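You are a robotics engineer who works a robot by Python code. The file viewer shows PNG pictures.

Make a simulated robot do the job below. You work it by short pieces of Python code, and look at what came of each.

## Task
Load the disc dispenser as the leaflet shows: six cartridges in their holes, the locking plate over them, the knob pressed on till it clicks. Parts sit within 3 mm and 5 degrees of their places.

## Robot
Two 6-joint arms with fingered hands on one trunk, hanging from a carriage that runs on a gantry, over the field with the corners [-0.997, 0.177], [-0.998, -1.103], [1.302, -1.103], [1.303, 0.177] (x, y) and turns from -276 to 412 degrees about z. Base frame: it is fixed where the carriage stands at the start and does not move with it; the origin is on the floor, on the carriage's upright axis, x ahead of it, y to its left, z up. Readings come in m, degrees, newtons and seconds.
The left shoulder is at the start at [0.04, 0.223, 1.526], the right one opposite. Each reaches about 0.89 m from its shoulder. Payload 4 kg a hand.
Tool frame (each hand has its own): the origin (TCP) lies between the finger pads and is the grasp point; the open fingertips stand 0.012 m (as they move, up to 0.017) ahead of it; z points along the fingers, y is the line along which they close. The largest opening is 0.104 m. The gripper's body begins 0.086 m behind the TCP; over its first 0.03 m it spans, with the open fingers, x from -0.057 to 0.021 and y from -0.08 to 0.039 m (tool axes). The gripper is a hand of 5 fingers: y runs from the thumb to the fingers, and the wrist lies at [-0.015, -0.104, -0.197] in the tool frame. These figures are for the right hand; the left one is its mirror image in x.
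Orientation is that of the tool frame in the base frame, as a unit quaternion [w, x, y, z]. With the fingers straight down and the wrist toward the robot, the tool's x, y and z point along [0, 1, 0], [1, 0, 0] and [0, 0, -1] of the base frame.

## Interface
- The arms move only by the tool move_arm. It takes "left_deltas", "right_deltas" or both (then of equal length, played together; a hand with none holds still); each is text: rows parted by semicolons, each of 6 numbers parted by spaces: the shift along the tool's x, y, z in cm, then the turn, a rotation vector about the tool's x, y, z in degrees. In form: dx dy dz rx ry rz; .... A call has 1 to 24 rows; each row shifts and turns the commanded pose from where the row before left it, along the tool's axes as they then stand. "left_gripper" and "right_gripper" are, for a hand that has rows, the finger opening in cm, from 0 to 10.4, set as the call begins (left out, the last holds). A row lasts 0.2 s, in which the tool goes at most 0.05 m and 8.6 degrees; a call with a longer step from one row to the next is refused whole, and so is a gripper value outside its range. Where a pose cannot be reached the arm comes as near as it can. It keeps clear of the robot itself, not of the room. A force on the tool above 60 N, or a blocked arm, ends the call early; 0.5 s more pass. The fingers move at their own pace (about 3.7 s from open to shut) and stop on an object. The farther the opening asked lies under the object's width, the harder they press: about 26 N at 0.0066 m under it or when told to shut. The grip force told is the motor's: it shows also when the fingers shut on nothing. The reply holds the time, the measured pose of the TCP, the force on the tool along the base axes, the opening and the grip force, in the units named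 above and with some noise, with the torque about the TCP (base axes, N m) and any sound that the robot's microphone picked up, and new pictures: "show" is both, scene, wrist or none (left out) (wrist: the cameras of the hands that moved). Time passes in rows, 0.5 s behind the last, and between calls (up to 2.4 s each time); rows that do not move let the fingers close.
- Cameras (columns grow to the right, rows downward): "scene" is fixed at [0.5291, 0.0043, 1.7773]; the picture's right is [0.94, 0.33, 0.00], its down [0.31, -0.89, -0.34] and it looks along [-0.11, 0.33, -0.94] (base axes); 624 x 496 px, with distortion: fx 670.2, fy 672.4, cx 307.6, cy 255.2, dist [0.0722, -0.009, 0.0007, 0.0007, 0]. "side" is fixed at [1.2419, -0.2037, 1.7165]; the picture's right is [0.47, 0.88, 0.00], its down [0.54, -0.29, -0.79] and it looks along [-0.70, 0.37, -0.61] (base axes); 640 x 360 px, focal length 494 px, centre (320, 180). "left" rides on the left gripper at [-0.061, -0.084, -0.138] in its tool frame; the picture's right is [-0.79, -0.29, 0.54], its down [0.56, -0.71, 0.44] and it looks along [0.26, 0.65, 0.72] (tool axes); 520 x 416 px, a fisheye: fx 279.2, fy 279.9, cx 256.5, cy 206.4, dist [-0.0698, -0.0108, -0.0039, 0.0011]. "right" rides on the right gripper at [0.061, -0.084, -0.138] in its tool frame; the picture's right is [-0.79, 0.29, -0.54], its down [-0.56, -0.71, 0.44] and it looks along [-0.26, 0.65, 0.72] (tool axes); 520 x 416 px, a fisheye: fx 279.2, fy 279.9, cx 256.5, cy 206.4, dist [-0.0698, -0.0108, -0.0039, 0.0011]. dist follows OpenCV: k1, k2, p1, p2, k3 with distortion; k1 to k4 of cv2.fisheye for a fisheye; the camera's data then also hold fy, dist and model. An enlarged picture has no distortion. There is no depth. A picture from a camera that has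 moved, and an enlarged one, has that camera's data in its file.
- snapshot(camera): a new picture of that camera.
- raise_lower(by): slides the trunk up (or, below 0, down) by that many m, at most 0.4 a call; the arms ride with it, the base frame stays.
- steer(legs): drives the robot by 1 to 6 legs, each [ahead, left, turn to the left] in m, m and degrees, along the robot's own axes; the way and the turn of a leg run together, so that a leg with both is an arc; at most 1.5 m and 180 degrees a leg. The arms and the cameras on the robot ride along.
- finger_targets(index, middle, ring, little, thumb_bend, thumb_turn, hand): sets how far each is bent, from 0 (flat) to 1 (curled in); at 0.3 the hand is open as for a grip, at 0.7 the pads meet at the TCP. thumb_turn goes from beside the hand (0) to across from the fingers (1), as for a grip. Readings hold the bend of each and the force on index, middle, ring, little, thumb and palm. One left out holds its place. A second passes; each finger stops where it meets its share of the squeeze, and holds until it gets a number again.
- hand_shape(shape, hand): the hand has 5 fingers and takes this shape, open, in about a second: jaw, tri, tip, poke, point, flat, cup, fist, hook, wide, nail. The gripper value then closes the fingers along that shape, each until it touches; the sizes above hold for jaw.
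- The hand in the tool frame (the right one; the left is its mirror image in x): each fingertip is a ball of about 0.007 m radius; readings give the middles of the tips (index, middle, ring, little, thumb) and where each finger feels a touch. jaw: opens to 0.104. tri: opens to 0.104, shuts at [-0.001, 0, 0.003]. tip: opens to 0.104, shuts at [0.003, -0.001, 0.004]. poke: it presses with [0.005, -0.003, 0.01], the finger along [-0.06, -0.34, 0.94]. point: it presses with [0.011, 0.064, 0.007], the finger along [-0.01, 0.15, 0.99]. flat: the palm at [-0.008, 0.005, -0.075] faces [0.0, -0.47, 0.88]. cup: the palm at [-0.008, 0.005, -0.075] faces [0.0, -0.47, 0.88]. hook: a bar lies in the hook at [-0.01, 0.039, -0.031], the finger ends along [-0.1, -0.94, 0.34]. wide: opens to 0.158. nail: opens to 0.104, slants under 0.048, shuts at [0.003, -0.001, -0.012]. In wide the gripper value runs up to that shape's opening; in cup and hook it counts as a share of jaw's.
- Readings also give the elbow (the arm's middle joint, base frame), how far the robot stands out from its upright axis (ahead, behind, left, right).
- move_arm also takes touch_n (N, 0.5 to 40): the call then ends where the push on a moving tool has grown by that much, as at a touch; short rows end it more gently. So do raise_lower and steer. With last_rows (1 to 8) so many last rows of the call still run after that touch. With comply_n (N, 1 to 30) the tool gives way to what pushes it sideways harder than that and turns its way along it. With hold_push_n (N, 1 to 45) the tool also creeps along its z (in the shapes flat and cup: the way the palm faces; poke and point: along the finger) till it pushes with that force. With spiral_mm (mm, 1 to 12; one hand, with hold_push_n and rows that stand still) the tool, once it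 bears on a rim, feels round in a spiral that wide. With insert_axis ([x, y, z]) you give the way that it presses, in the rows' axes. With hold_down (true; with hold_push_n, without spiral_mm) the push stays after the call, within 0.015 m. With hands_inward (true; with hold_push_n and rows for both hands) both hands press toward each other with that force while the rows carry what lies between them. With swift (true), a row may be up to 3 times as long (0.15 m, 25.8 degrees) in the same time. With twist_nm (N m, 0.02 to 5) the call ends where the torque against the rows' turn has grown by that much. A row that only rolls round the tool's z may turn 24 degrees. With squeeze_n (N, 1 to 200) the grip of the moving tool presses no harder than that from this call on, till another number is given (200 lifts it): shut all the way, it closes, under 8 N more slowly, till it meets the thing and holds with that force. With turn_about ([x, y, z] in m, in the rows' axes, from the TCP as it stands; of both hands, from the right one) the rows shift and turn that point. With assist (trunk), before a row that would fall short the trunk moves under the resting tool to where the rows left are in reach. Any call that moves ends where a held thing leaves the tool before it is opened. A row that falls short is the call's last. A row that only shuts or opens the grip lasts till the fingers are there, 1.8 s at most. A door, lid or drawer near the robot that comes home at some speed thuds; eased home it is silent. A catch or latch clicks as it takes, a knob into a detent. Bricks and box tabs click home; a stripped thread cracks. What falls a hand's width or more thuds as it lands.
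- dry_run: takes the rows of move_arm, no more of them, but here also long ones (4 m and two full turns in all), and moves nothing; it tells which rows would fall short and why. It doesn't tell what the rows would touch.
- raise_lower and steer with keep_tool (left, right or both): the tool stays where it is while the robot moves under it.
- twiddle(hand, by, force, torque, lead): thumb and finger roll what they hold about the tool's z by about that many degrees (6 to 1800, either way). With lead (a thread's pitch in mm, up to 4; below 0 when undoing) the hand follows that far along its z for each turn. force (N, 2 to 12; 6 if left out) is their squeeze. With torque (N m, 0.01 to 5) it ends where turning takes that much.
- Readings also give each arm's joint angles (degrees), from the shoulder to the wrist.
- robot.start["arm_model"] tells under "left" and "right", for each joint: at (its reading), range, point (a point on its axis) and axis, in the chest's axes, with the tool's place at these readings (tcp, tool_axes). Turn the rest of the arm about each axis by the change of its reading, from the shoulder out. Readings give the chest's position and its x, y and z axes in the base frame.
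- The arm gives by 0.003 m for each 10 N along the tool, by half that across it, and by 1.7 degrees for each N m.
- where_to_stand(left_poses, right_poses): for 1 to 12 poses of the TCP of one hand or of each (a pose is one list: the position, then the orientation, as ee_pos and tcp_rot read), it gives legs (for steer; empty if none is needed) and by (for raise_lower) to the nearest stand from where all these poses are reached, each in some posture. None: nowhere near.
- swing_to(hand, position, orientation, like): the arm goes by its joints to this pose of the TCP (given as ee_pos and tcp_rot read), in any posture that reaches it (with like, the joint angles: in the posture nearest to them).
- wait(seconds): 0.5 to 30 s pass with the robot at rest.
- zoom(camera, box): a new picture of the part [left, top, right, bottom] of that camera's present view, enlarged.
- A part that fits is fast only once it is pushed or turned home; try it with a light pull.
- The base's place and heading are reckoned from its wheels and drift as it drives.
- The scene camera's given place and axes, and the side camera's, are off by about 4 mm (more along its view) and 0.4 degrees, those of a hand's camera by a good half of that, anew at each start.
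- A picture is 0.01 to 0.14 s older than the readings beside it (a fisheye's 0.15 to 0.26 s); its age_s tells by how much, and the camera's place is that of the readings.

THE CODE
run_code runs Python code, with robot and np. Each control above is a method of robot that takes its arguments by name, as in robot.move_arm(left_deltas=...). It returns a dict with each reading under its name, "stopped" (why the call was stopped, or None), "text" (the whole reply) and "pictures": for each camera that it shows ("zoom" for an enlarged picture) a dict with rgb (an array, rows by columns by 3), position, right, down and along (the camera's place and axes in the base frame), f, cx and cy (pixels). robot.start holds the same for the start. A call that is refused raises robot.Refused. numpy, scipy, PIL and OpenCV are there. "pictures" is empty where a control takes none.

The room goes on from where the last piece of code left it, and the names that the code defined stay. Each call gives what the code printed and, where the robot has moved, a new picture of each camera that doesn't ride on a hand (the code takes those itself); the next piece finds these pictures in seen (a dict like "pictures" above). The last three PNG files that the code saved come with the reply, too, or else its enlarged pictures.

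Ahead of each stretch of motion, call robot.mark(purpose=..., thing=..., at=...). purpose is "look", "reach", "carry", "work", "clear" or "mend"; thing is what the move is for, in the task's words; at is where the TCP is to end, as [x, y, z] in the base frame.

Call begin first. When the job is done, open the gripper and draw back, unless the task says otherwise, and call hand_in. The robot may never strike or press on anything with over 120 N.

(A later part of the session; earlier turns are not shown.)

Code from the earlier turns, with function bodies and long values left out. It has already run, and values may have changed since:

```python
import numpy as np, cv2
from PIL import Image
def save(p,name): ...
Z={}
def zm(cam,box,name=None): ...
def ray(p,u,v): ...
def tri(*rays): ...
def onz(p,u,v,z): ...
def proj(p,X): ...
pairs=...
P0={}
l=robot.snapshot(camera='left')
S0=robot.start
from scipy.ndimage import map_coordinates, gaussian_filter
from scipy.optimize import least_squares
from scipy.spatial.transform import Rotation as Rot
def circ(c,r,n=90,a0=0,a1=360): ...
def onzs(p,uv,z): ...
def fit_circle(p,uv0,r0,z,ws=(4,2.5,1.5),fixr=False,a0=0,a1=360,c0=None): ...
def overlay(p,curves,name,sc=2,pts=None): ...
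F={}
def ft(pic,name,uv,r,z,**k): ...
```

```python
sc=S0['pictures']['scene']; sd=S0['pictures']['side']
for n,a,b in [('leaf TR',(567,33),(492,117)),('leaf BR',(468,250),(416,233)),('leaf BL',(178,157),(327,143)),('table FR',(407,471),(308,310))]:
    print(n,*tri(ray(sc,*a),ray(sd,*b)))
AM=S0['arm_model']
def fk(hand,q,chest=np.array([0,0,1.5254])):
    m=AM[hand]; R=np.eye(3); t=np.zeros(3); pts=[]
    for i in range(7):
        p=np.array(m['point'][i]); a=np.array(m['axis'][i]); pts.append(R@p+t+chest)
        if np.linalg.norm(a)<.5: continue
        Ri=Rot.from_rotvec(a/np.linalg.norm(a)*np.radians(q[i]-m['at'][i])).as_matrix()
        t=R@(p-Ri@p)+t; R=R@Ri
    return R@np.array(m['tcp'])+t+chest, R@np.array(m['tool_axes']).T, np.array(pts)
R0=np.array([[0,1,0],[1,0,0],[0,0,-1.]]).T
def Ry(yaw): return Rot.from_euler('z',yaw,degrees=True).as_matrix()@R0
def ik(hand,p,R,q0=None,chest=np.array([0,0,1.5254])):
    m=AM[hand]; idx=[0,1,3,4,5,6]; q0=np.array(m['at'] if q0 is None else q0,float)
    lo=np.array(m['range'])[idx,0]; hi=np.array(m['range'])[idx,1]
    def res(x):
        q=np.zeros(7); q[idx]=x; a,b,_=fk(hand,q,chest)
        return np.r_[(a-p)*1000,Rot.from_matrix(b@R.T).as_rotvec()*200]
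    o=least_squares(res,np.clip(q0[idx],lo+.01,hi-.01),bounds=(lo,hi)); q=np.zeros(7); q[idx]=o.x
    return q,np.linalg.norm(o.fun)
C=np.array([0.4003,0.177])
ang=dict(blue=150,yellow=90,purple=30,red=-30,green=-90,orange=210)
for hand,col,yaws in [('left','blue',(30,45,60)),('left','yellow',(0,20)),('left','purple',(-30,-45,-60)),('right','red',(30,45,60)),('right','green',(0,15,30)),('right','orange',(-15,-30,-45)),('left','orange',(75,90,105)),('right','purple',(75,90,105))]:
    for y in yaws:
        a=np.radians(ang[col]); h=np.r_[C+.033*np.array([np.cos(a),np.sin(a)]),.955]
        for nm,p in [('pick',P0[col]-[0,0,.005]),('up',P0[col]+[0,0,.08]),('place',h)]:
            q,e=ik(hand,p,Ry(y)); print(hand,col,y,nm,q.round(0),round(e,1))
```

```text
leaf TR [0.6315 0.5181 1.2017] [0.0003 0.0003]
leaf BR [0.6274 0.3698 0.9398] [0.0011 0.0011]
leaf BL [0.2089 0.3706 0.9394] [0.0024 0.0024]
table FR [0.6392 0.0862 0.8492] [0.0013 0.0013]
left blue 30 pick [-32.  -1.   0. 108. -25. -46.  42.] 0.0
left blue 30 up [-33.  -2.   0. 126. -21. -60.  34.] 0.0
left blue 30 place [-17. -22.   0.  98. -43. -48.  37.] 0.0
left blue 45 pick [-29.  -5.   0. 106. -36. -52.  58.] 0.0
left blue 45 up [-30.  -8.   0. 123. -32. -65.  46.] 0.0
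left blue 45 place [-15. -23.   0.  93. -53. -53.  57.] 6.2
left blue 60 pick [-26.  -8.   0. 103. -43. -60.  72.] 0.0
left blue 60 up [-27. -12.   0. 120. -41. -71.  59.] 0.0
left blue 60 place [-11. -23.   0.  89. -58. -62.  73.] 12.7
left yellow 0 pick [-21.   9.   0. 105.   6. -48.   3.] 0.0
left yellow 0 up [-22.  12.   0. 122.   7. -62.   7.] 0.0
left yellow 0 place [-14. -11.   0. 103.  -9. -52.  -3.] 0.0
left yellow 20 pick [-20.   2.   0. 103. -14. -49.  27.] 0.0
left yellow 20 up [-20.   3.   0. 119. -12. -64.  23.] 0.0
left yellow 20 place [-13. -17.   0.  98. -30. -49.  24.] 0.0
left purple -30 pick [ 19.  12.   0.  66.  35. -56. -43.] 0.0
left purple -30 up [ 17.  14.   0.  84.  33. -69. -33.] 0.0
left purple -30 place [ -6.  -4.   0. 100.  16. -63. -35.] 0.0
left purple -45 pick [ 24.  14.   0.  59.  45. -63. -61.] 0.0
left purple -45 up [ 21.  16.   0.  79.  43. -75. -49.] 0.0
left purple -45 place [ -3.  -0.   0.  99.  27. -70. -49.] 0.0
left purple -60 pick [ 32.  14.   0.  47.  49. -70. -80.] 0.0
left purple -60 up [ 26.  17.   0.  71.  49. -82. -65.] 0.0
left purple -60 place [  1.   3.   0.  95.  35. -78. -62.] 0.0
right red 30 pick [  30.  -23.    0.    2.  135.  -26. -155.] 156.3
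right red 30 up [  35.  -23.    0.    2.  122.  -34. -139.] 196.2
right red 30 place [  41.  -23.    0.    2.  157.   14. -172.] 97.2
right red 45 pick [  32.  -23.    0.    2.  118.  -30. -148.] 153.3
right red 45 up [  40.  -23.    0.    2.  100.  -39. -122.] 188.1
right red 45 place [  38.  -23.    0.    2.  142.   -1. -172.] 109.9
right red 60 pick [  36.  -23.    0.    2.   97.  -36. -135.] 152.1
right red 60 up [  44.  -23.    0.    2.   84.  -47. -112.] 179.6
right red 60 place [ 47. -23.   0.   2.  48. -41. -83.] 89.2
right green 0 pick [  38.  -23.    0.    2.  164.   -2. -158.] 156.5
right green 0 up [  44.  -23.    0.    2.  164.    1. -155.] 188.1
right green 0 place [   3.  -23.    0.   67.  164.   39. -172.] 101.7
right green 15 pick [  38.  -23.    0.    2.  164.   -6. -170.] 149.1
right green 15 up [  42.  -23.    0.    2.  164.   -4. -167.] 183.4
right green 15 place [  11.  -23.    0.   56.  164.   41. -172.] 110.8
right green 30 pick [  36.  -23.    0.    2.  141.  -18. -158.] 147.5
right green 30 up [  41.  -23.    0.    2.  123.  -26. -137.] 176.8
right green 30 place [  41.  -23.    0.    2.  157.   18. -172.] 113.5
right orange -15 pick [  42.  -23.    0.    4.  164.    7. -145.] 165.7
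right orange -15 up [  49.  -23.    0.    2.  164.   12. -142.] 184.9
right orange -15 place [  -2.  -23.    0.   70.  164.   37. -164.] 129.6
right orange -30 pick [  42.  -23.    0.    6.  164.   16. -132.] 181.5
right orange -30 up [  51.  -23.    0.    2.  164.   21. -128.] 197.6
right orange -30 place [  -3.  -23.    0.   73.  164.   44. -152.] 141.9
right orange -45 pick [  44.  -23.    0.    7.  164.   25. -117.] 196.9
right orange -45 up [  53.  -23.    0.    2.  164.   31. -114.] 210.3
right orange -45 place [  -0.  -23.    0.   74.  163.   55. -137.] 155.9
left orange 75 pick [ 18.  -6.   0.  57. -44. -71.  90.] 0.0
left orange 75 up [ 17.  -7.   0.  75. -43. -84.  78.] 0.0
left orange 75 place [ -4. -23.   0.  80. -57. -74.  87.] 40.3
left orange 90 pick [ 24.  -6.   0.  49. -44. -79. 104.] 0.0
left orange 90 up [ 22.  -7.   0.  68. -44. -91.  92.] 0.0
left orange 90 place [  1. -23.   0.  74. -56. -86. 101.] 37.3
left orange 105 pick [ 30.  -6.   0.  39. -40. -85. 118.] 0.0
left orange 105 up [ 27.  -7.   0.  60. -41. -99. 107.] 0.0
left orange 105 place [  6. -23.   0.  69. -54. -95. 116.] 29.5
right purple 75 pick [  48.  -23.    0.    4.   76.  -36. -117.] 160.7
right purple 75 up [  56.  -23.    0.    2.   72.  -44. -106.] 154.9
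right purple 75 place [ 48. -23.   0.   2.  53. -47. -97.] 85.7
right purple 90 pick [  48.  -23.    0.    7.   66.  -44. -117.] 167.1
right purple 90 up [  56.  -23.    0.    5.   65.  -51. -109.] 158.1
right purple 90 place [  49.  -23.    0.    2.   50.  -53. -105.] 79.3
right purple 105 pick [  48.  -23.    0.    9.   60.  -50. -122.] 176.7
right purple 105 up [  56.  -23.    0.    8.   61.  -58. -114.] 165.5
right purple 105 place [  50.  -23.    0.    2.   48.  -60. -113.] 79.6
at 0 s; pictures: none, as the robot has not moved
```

```python
robot.mark(purpose='reach',thing='blue cartridge',at=[0.281,0.316,0.943])
r=robot.hand_shape(shape='tip',hand='left'); print(r['text'])
zm('side',[295,0,425,130],'a'); zm('scene',[170,0,350,160],'b')
l=robot.snapshot(camera='left'); save(l['pictures']['left'],'l.png')
```

```text
time_s: 0.9
left_ee_pos: [0.3371, 0.3713, 1.1158]
left_tcp_rot: [0.001, 0.707, 0.707, 0.0]
left_force: [-0.4, 0.3, 0.4]
left_torque: [-0.01, -0.02, 0.02]
left_width: 0.0992
left_grip_force: 0.0
left_shape: tip
left_bend: [0.32, 0.9, 0.92, 0.92, 0.3, 0.98]
left_finger forces: [0.1, 0.0, 0.1, 0.0, 0.1, 0.0]
left_fingertips: [[-0.0105, 0.0565, 0.0029], [0.0097, -0.0036, -0.0419], [0.0265, -0.0073, -0.0504], [0.0425, -0.0116, -0.0562], [0.0, -0.0594, 0.0016]]
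left_joint angles: [-38.3, 52.6, 0.0, 134.6, 14.3, -54.5, 43.2]
left_elbow: [-0.0663, 0.4956, 1.3409]
right_ee_pos: [0.6231, 0.0037, 0.9808]
right_tcp_rot: [0.0, 0.707, 0.707, 0.0]
right_force: [-0.9, -0.2, -0.4]
right_torque: [-0.01, 0.02, -0.05]
right_width: 0.1039
right_grip_force: 0.0
right_shape: jaw
right_bend: [0.3, 0.3, 0.3, 0.3, 0.3, 0.98]
right_finger forces: [0.0, 0.0, 0.0, 0.0, 0.0, 0.1]
right_fingertips: [[0.0104, 0.0582, 0.0036], [-0.0096, 0.0583, 0.0041], [-0.031, 0.0586, 0.0002], [-0.0547, 0.0545, -0.0183], [0.0001, -0.0586, 0.0012]]
right_joint angles: [30.1, -15.6, 0.0, 51.6, 158.4, 46.6, -166.7]
right_elbow: [0.2297, -0.1295, 1.2574]
trunk travel left (down, up): [-0.699, 0.101]
robot x, y, heading: [0.0004, -0.0007, 0.2]
stands out: [0.699, 0.142, 0.578, 0.291]
chest position: [0.0001, 0.0002, 1.5254]
chest axes: [[1.0, 0.0, 0.0], [0.0, 1.0, 0.0], [0.0, 0.0, 1.0]]
at 1 s; pictures: scene, side, a.png, b.png, l.png
```

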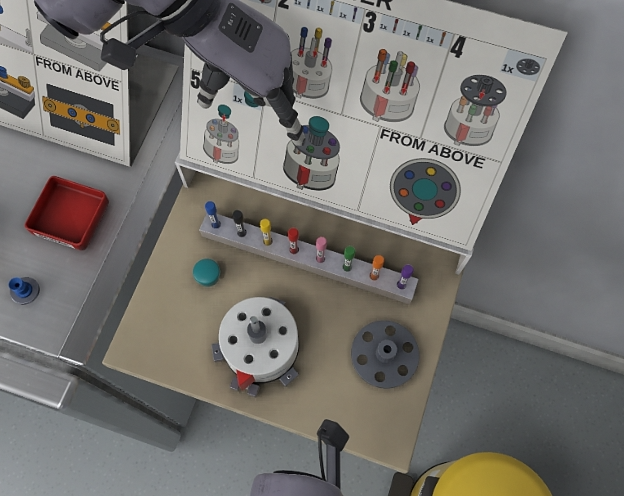

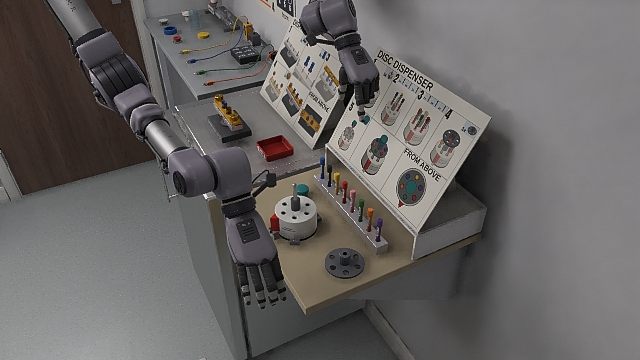

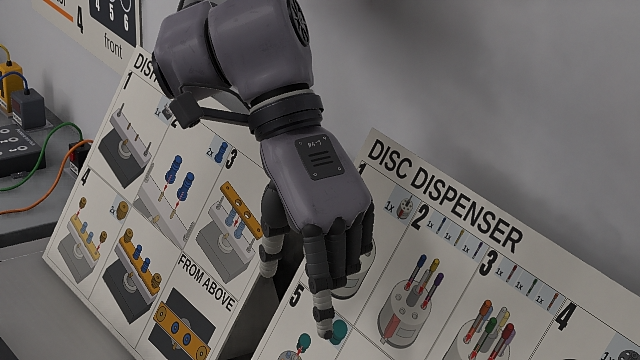

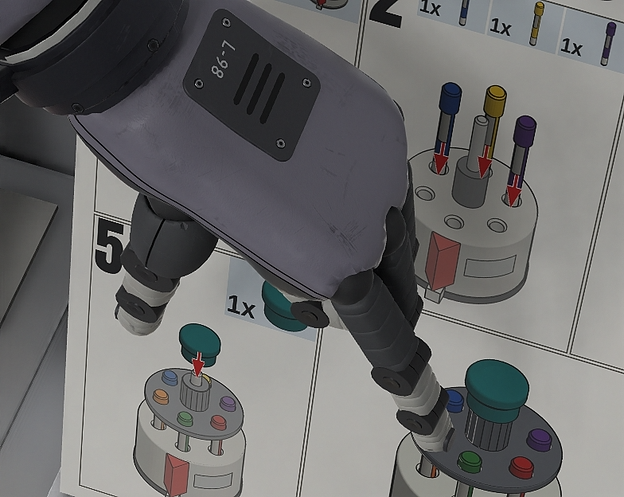

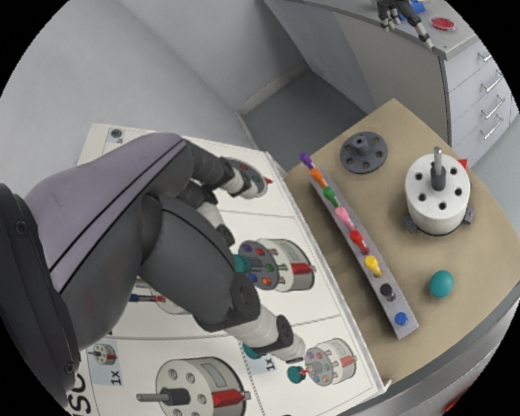

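```python
last=r
def pose(r,h):
    q=r[h+'_tcp_rot']; return np.array(r[h+'_ee_pos'],float),Rot.from_quat([q[1],q[2],q[3],q[0]]).as_matrix()
def sphere_outline(p,c,rad,n=40):
    d=c-p['position']; d/=np.linalg.norm(d); a=np.cross(d,[0,0,1.]); a/=np.linalg.norm(a); b=np.cross(d,a)
    t=np.linspace(0,2*np.pi,n,endpoint=False); return c+rad*(np.outer(np.cos(t),a)+np.outer(np.sin(t),b))
def tips(r,h):
    p,R=pose(r,h); return np.array(r[h+'_fingertips'])@R.T+p
T=tips(r,'left')
for cam,box,n in [('side',[315,60,425,125],'d_f0'),('scene',[190,60,310,150],'s_f0'),('left',[170,140,290,260],'l_f0')]:
    p=zm(cam,box); Z[n]=p; overlay(p,[sphere_outline(p,t,.007) for t in T],n+'.png')
print(r['left_ee_pos'],r['left_tcp_rot'],Z['l_f0']['position'].tolist(),Z['l_f0']['right'].tolist())
```

```text
[0.3371, 0.3713, 1.1158] [0.001, 0.707, 0.707, 0.0] [0.2518, 0.3107, 1.2531] [-0.2884, -0.7886, -0.543]
at 1 s; pictures: d_f0.png, s_f0.png, l_f0.png
```

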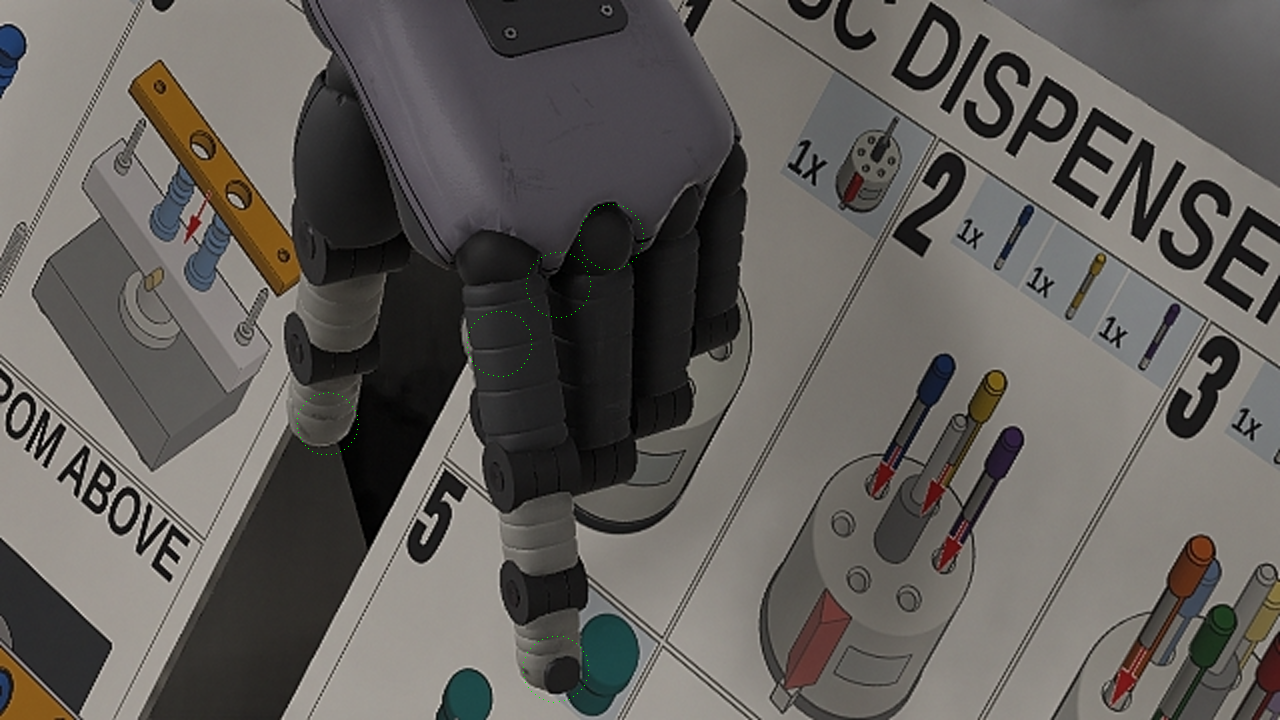

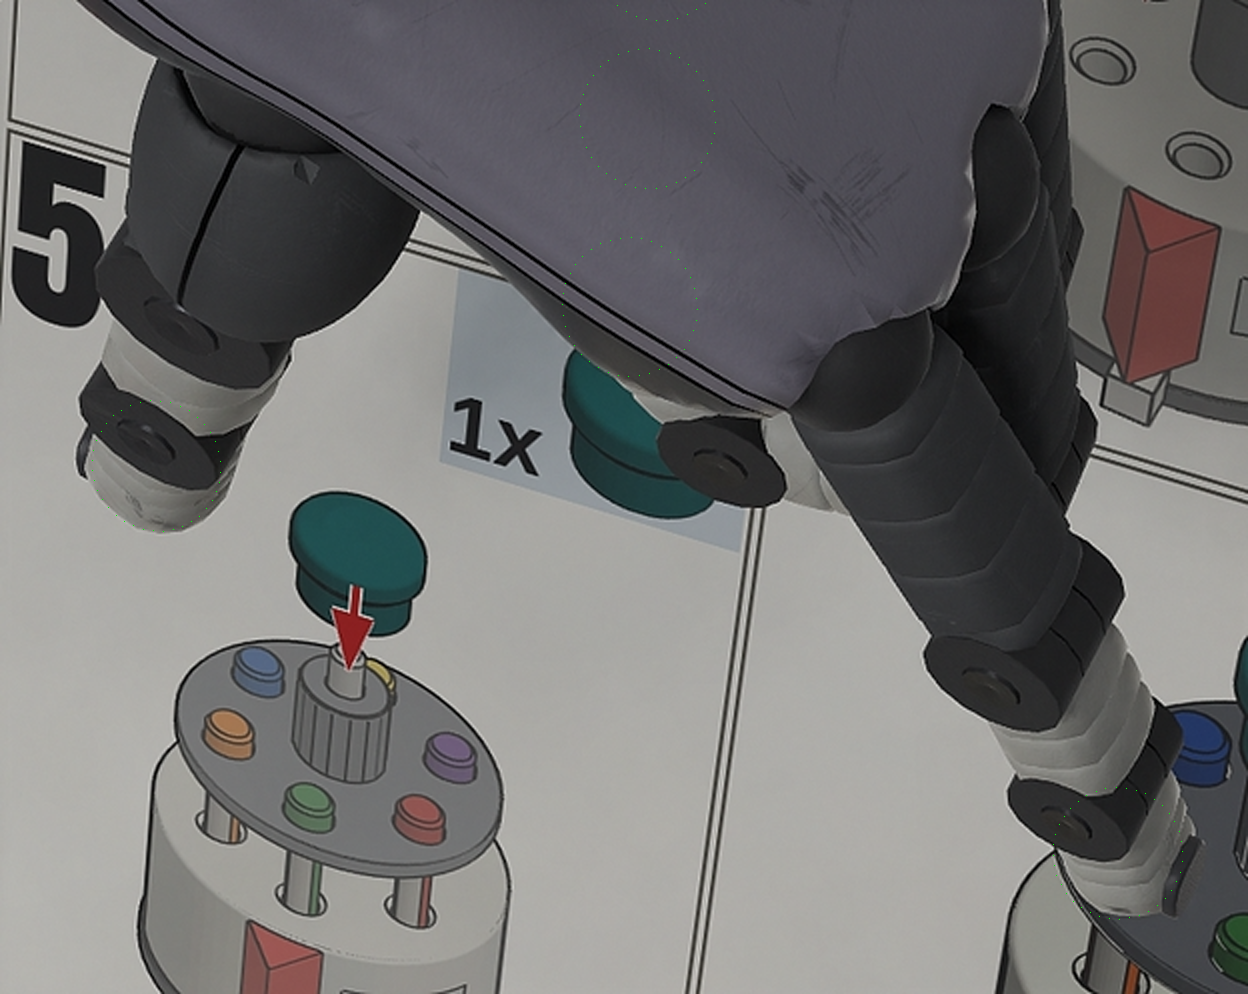

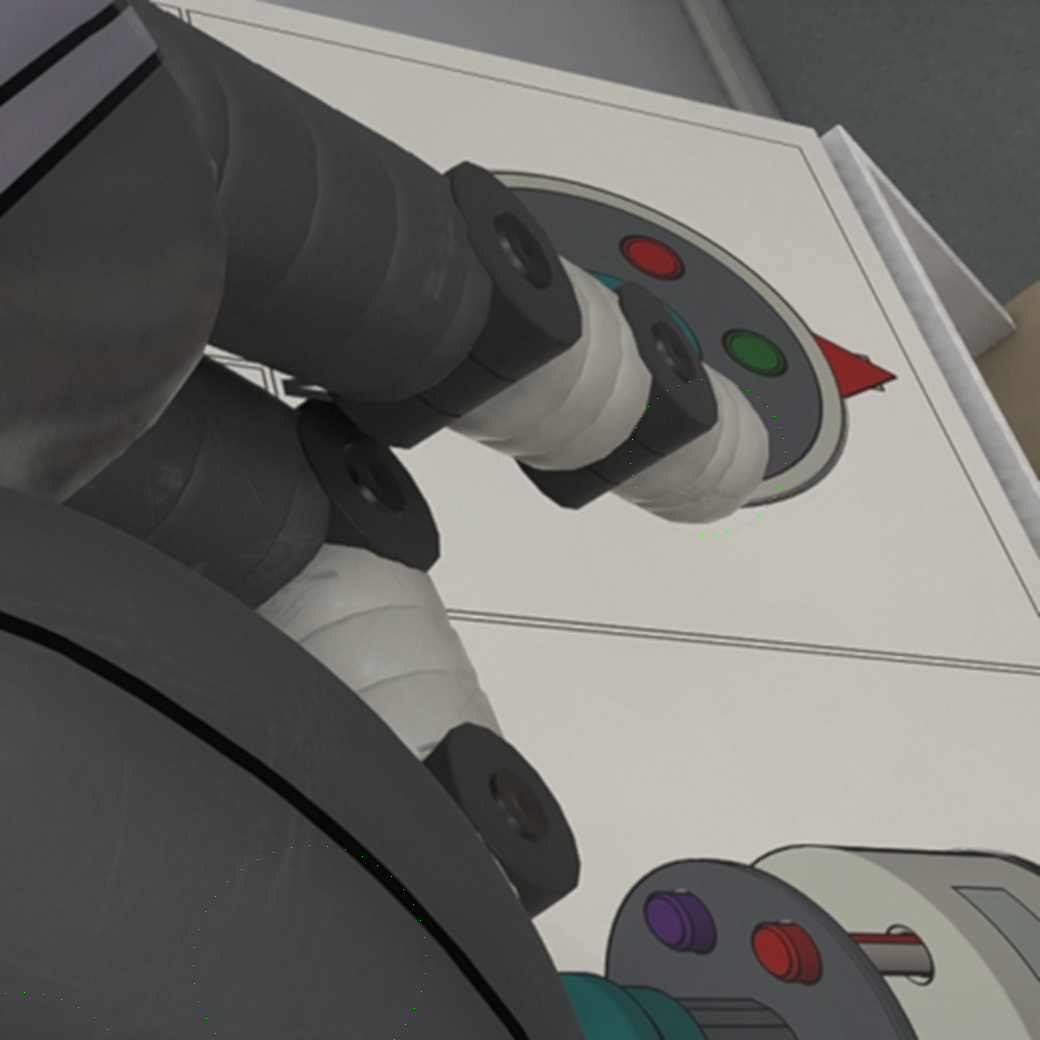

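```python
p,R=pose(r,'left')
h=lambda u,v:((u+.5)/2-.5,(v+.5)/2-.5)
for n,obs in [('idx PIP',[('s_f0',(991,686)),('d_f0',(497,479)),('l_f0',(524,249))]),('idx DIP',[('s_f0',(1066,822)),('d_f0',(513,592)),('l_f0',(673,351))]),('mid DIP',[('s_f0',(719,464)),('l_f0',(520,805))]),('th IP',[('s_f0',(145,437)),('d_f0',(295,351))]),('th MCP',[('s_f0',(181,324)),('d_f0',(309,246))])]:
    X,e=tri(*[ray(Z[a],*h(*uv)) for a,uv in obs]); print(n,R.T@(X-p),e)
o,d=ray(Z['l_f0'],*h(375,478)); o=R.T@(o-p); d=R.T@d; print('mid PIP',o+d*(0.0005-o[0])/d[0])
# caps
zm('scene',[195,190,299,273],'s_c1'); zm('scene',[275,215,379,298],'s_c2'); zm('scene',[330,230,434,313],'s_c3')
for col,pics in dict(blue=['s_c1'],black=['s_c1'],yellow=['s_c1'],red=['s_c1','s_c2'],pink=['s_c2'],green=['s_c2','s_c3'],orange=['s_c3'],purple=['s_c3']).items():
    for pic in pics:
        c0=onz(Z['s_rack'],*pairs[col][1],.948)
        ft(pic,col,proj(Z[pic],c0)[0],.0055,.948,ws=(3,2,1.5))
for k in ['s_c1','s_c2','s_c3']:
    overlay(Z[k],[circ(o['c'],o['r'],60) for (a,b),o in F.items() if a==k],'o_'+k+'.png')
```

```text
idx PIP [-0.0186  0.0446 -0.0382] [0.0016 0.0015 0.001 ]
idx DIP [-0.0181  0.0521 -0.0147] [0.0016 0.0014 0.001 ]
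mid DIP [ 0.0011  0.0083 -0.0293] [0.0011 0.0011]
th IP [-0.0121 -0.0525 -0.0234] [0.001 0.001]
th MCP [-0.0156 -0.0421 -0.0545] [0.0007 0.0007]
mid PIP [ 0.0005  0.0367 -0.0353]
s_c1 blue [0.281 0.316 0.948] r 5.85 [87.8 90.8] 75 0.06
s_c1 black [0.3209 0.3161 0.948 ] r 5.84 [252.9 143.8] 75 0.05
s_c1 yellow [0.3608 0.316  0.948 ] r 5.77 [419.4 197.9] 78 0.02
s_c1 red [0.4006 0.3161 0.948 ] r 5.88 [587.7 251.1] 83 0.05
s_c2 red [0.4006 0.3162 0.948 ] r 5.87 [108.4 101.6] 83 0.06
s_c2 pink [0.4406 0.316  0.948 ] r 5.76 [278.4 156.9] 84 0.02
s_c2 green [0.4804 0.3163 0.948 ] r 5.92 [450.  211.1] 81 0.07
s_c3 green [0.4803 0.3163 0.948 ] r 5.92 [120.7 121.1] 83 0.08
s_c3 orange [0.5201 0.3165 0.948 ] r 6.10 [293.8 175.8] 69 0.09
s_c3 purple [0.5601 0.3163 0.948 ] r 5.93 [469.5 233.1] 74 0.07
at 1 s; pictures: o_s_c1.png, o_s_c2.png, o_s_c3.png
```

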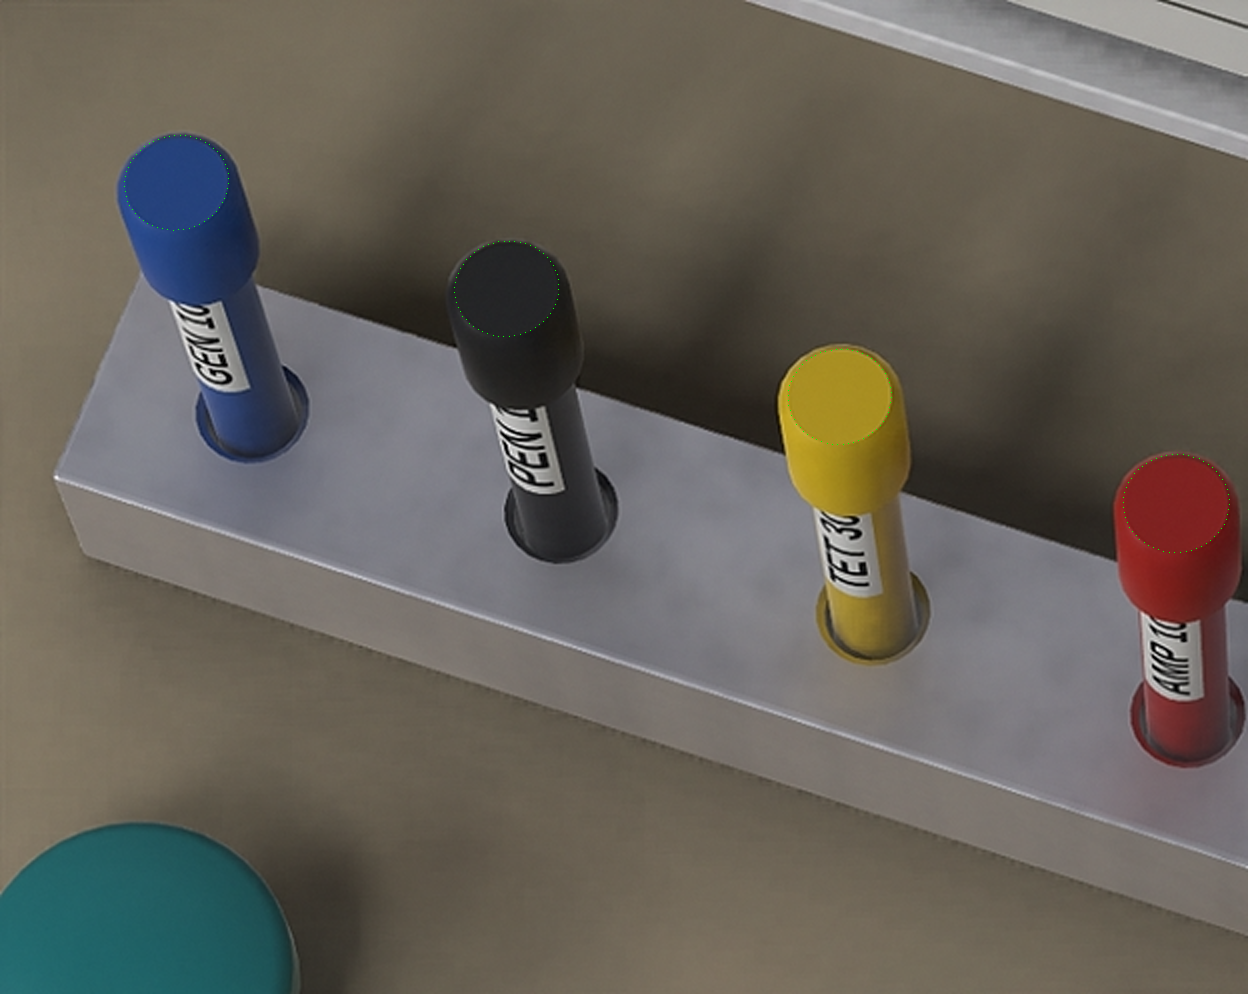

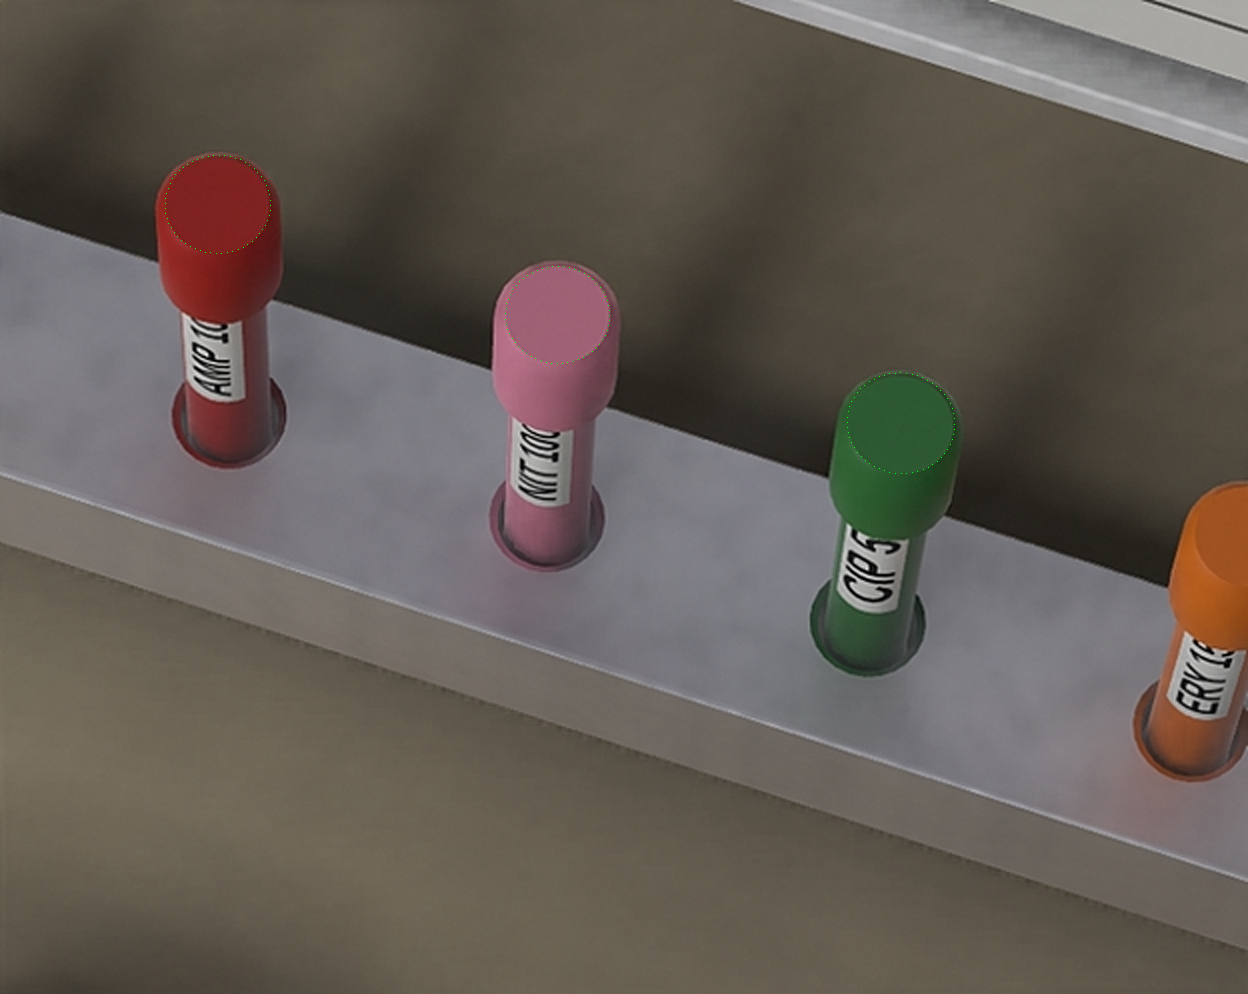

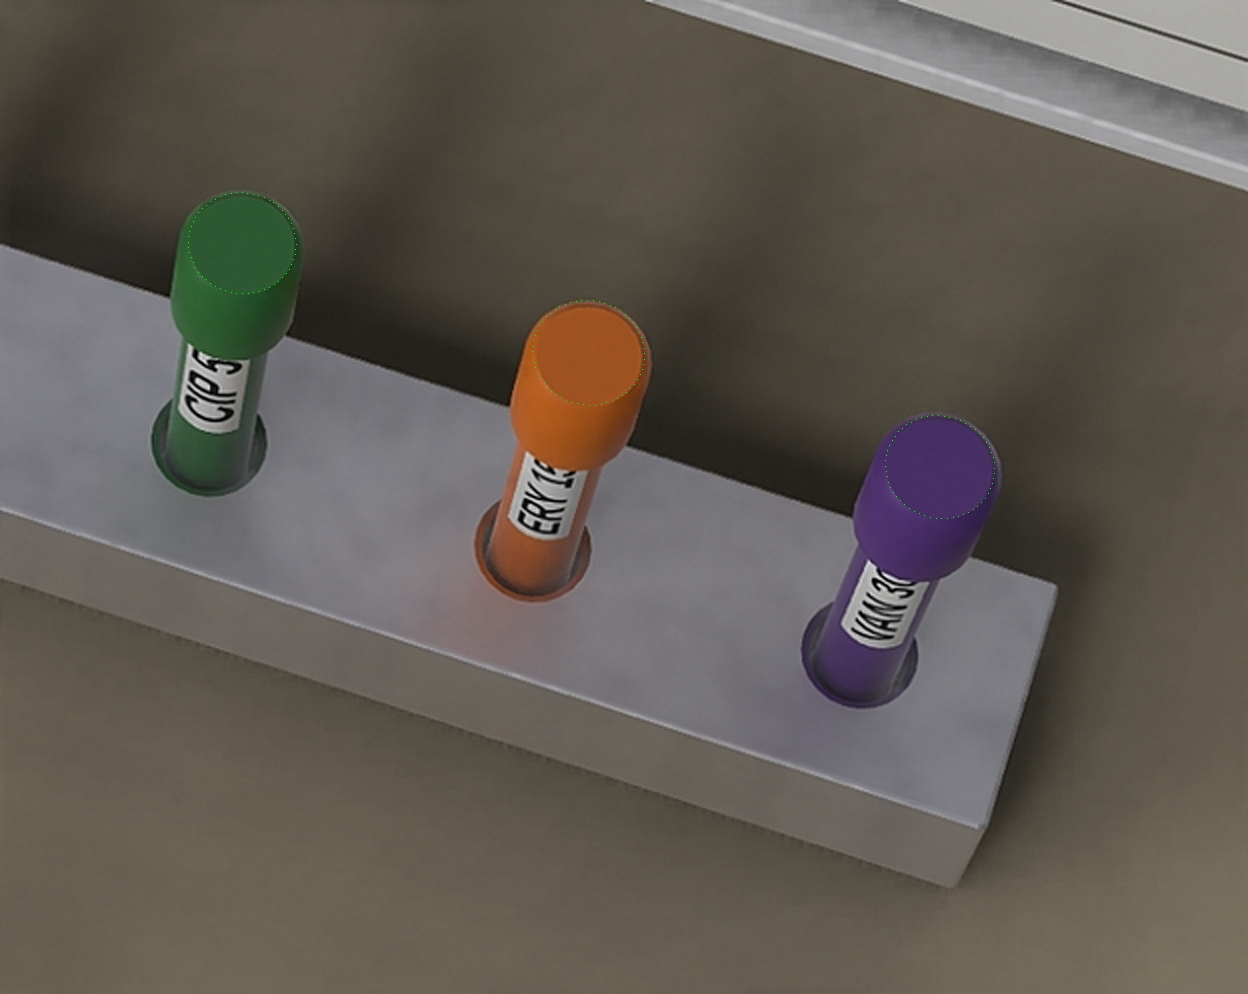

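```python
from scipy.spatial.transform import Slerp
LOG=[]
def Rt(yaw,tilt=0.,pitch=0.):
    # tilt>0 leans the left hand toward its index side (raises the curled fingers)
    return Ry(yaw)@Rot.from_euler('y',tilt,degrees=True).as_matrix()@Rot.from_euler('x',pitch,degrees=True).as_matrix()
def rows_from(p,R,poses):
    out=[]
    for p2,R2 in poses:
        d=R.T@(np.array(p2)-p)*100; w=Rot.from_matrix(R.T@R2).as_rotvec(degrees=True)
        out.append(' '.join('%.4f'%v for v in np.r_[d,w])); p,R=np.array(p2),R2
    return '; '.join(out)
def smooth_path(pts,rad=0.03):
    pts=[np.array(x,float) for x in pts]; out=[pts[0]]
    rads=rad if hasattr(rad,'__len__') else [rad]*len(pts)
    for i in range(1,len(pts)-1):
        a,b,c=pts[i-1],pts[i],pts[i+1]; la=np.linalg.norm(b-a); lc=np.linalg.norm(c-b)
        ra=min(rads[i-1],la*(1 if i==1 else .5)); rc=min(rads[i-1],lc*(1 if i==len(pts)-2 else .5))
        s=b+(a-b)/la*ra; e=b+(c-b)/lc*rc
        for t in np.linspace(0,1,20): out.append((1-t)**2*s+2*t*(1-t)*b+t*t*e)
    out.append(pts[-1]); out=np.array(out); L=np.r_[0,np.cumsum(np.linalg.norm(np.diff(out,axis=0),axis=1))]
    return out,L
def plan(p,R,via,R2,n,rad=0.03,rs=(0,1)):
    Pp,L=smooth_path([p]+list(via),rad); sl=Slerp([0,1],Rot.from_matrix([R,R2])); poses=[]
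    for i in range(1,n+1):
        t=i/n; s=0.25*t+0.75*(3*t*t-2*t**3)
        u=np.clip((s-rs[0])/(rs[1]-rs[0]),0,1)
        poses.append((np.array([np.interp(s*L[-1],L,Pp[:,k]) for k in range(3)]),sl(u).as_matrix()))
    return poses
def brief(r,h='left'):
    p,R=pose(r,h); e=Rot.from_matrix(R0.T@R).as_euler('ZYX',degrees=True)
    print('t',r['time_s'],'stop',r['stopped'],'p',p,'yaw/tilt/pitch',(e*[-1,1,1]).round(2),'F',r[h+'_force'],'T',r[h+'_torque'],'w',r[h+'_width'],'g',r[h+'_grip_force'],'ff',r[h+'_finger forces'])
    print('   tips',r[h+'_fingertips'][0],r[h+'_fingertips'][1],r[h+'_fingertips'][4],'q',r[h+'_joint angles'],'chest',r['chest position'])
    ex={k:v for k,v in r.items() if k not in S0}
    if ex: print('   extra',ex)
def run(poses,grip=None,h='left',**k):
    global last
    p,R=pose(last,h); a={h+'_deltas':rows_from(p,R,poses)}
    if grip is not None: a[h+'_gripper']=grip
    last=robot.move_arm(**a,**k); LOG.append(last); brief(last,h); return last
def dry(poses,h='left'):
    p,R=pose(last,h); print(robot.dry_run(**{h+'_deltas':rows_from(p,R,poses)})['text'])
print(Rt(0,20)@np.array([0,0,-1.]))
p,R=pose(last,'left')
Rg=Rt(25); tgt=np.array([0.2805,0.3165,0.975])-Rg@np.array([-0.003,-0.001,0])
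ps=plan(p,R,[tgt+[0,0,0.03],tgt],Rg,14); dry(ps)
robot.mark(purpose='reach',thing='blue cartridge',at=[float(tgt[0]),float(tgt[1]),0.944])
run(ps,grip=2.8); print(tgt)
l=robot.snapshot(camera='left'); save(l['pictures']['left'],'l.png')
```

```text
[ 0.     -0.342   0.9397]
every row is in reach
left fingertips at the last pose, as now bent (base frame): [[0.335, 0.334, 0.971], [0.272, 0.328, 1.016], [0.26, 0.34, 1.024], [0.251, 0.354, 1.03], [0.225, 0.295, 0.972]]
t 4.2 stop None p [0.2798 0.3194 0.9738] yaw/tilt/pitch [24.91 -0.03  0.25] F [-0.1, 1.6, 0.6] T [-0.02, 0.01, 0.0] w 0.0269 g 0.1 ff [0.0, 0.1, 0.0, 0.0, 0.1, 0.0]
   tips [-0.0076, 0.0203, 0.0034] [0.0105, -0.0037, -0.0471] [-0.0005, -0.0217, 0.0033] q [-33.8, 1.8, 0.0, 115.9, -18.2, -49.9, 34.1] chest [0.0002, 0.0001, 1.5254]
   extra {"left joints allow a turn about the tool's z of": [150.0, -110.0]}
[0.2801 0.3196 0.975 ]
at 4 s; pictures: scene, side, l.png
```

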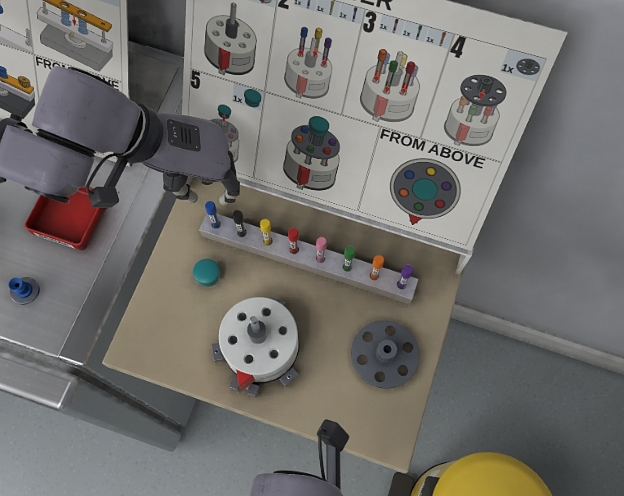

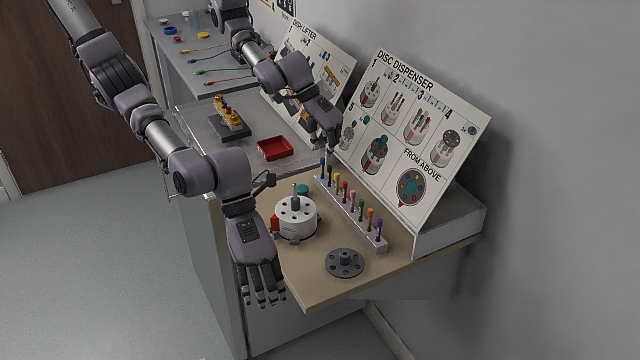

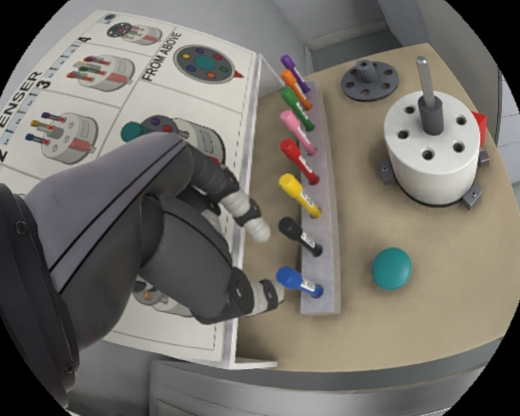

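```python
RD={'l0':S0,'f0':r,'f1':last}
T=tips(last,'left')
for cam,box,n in [('side',[272,115,378,175],'d_f1'),('scene',[155,155,259,238],'s_f1'),('left',[205,190,335,325],'l_f1')]:
    p=zm(cam,box); Z[n]=p; overlay(p,[sphere_outline(p,t,.007,80) for t in T[[0,4]]]+[circ([0.281,0.316,.948],.0058)],n+'.png')
Z['l1_body']=zm('left',[385,50,485,185]); Z['l1_plate']=zm('left',[330,48,417,117]); Z['l1_rack']=zm('left',[260,45,345,190]); Z['l1_knob']=zm('left',[350,230,437,305])
```

```text
at 4 s; pictures: d_f1.png, s_f1.png, l_f1.png
```

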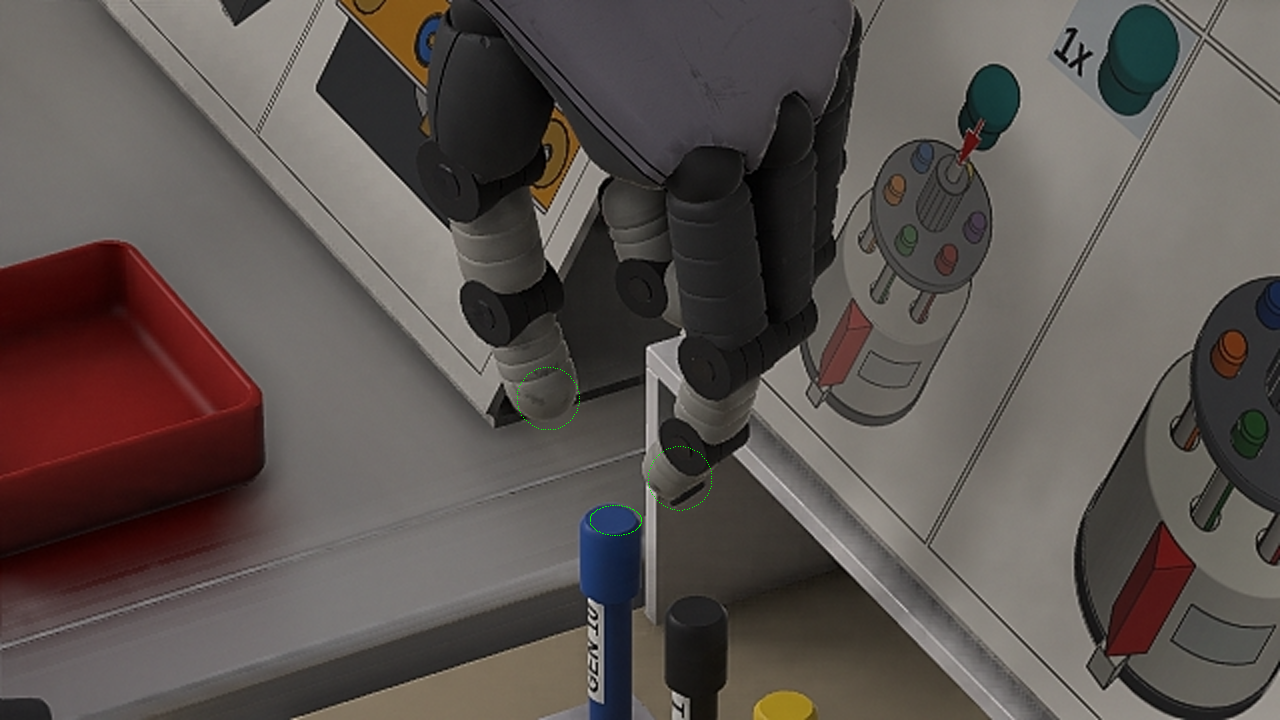

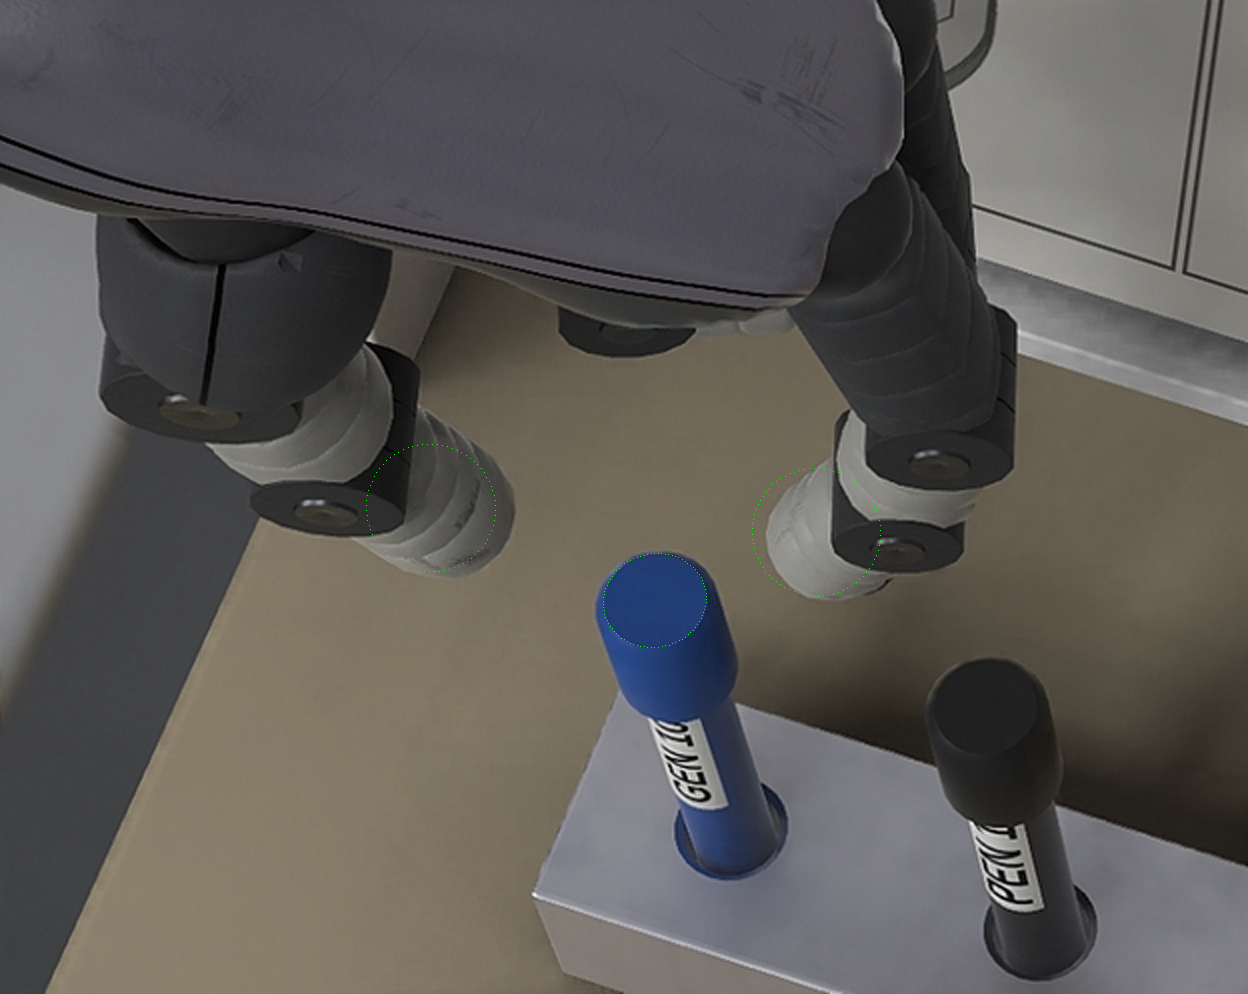

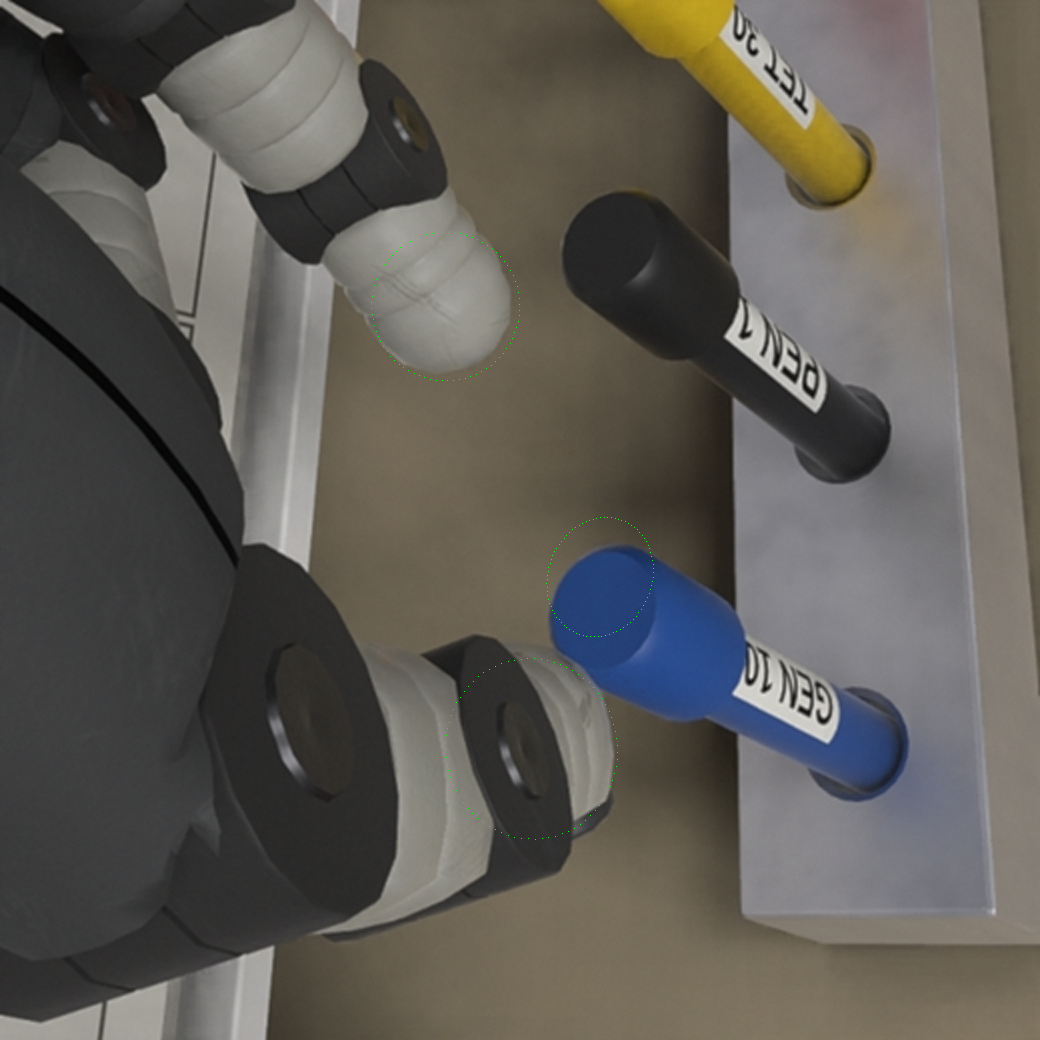

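```python
Z['d_c1']=zm('side',[290,150,396,210]); Z['d_c2']=zm('side',[310,190,416,250])
cols=['blue','black','yellow','red','pink','green','orange','purple']
for i,c in enumerate(cols): P0[c]=np.array([0.281+i*0.03987,0.3161,.948])
P0['h_blue']=np.array([0.3722,0.1925,.917])
H=['h_'+c for c in ang]
overlay(Z['l1_body'],[circ(P0[k],.0072) for k in H]+[circ(P0['post'],.0035)],'a.png',1)
overlay(Z['l1_rack'],[circ(P0[k],.0058) for k in cols],'b.png',1)
P0['pl4']=onz(Z['s_plate'],210,156,.8627)
PL=['pl%d'%i for i in range(1,7)]
overlay(Z['l1_plate'],[circ(P0[k],.0076) for k in PL]+[circ(P0['plate_top'],.0055)],'c.png',1)
```

```text
at 4 s; pictures: a.png, b.png, c.png
```

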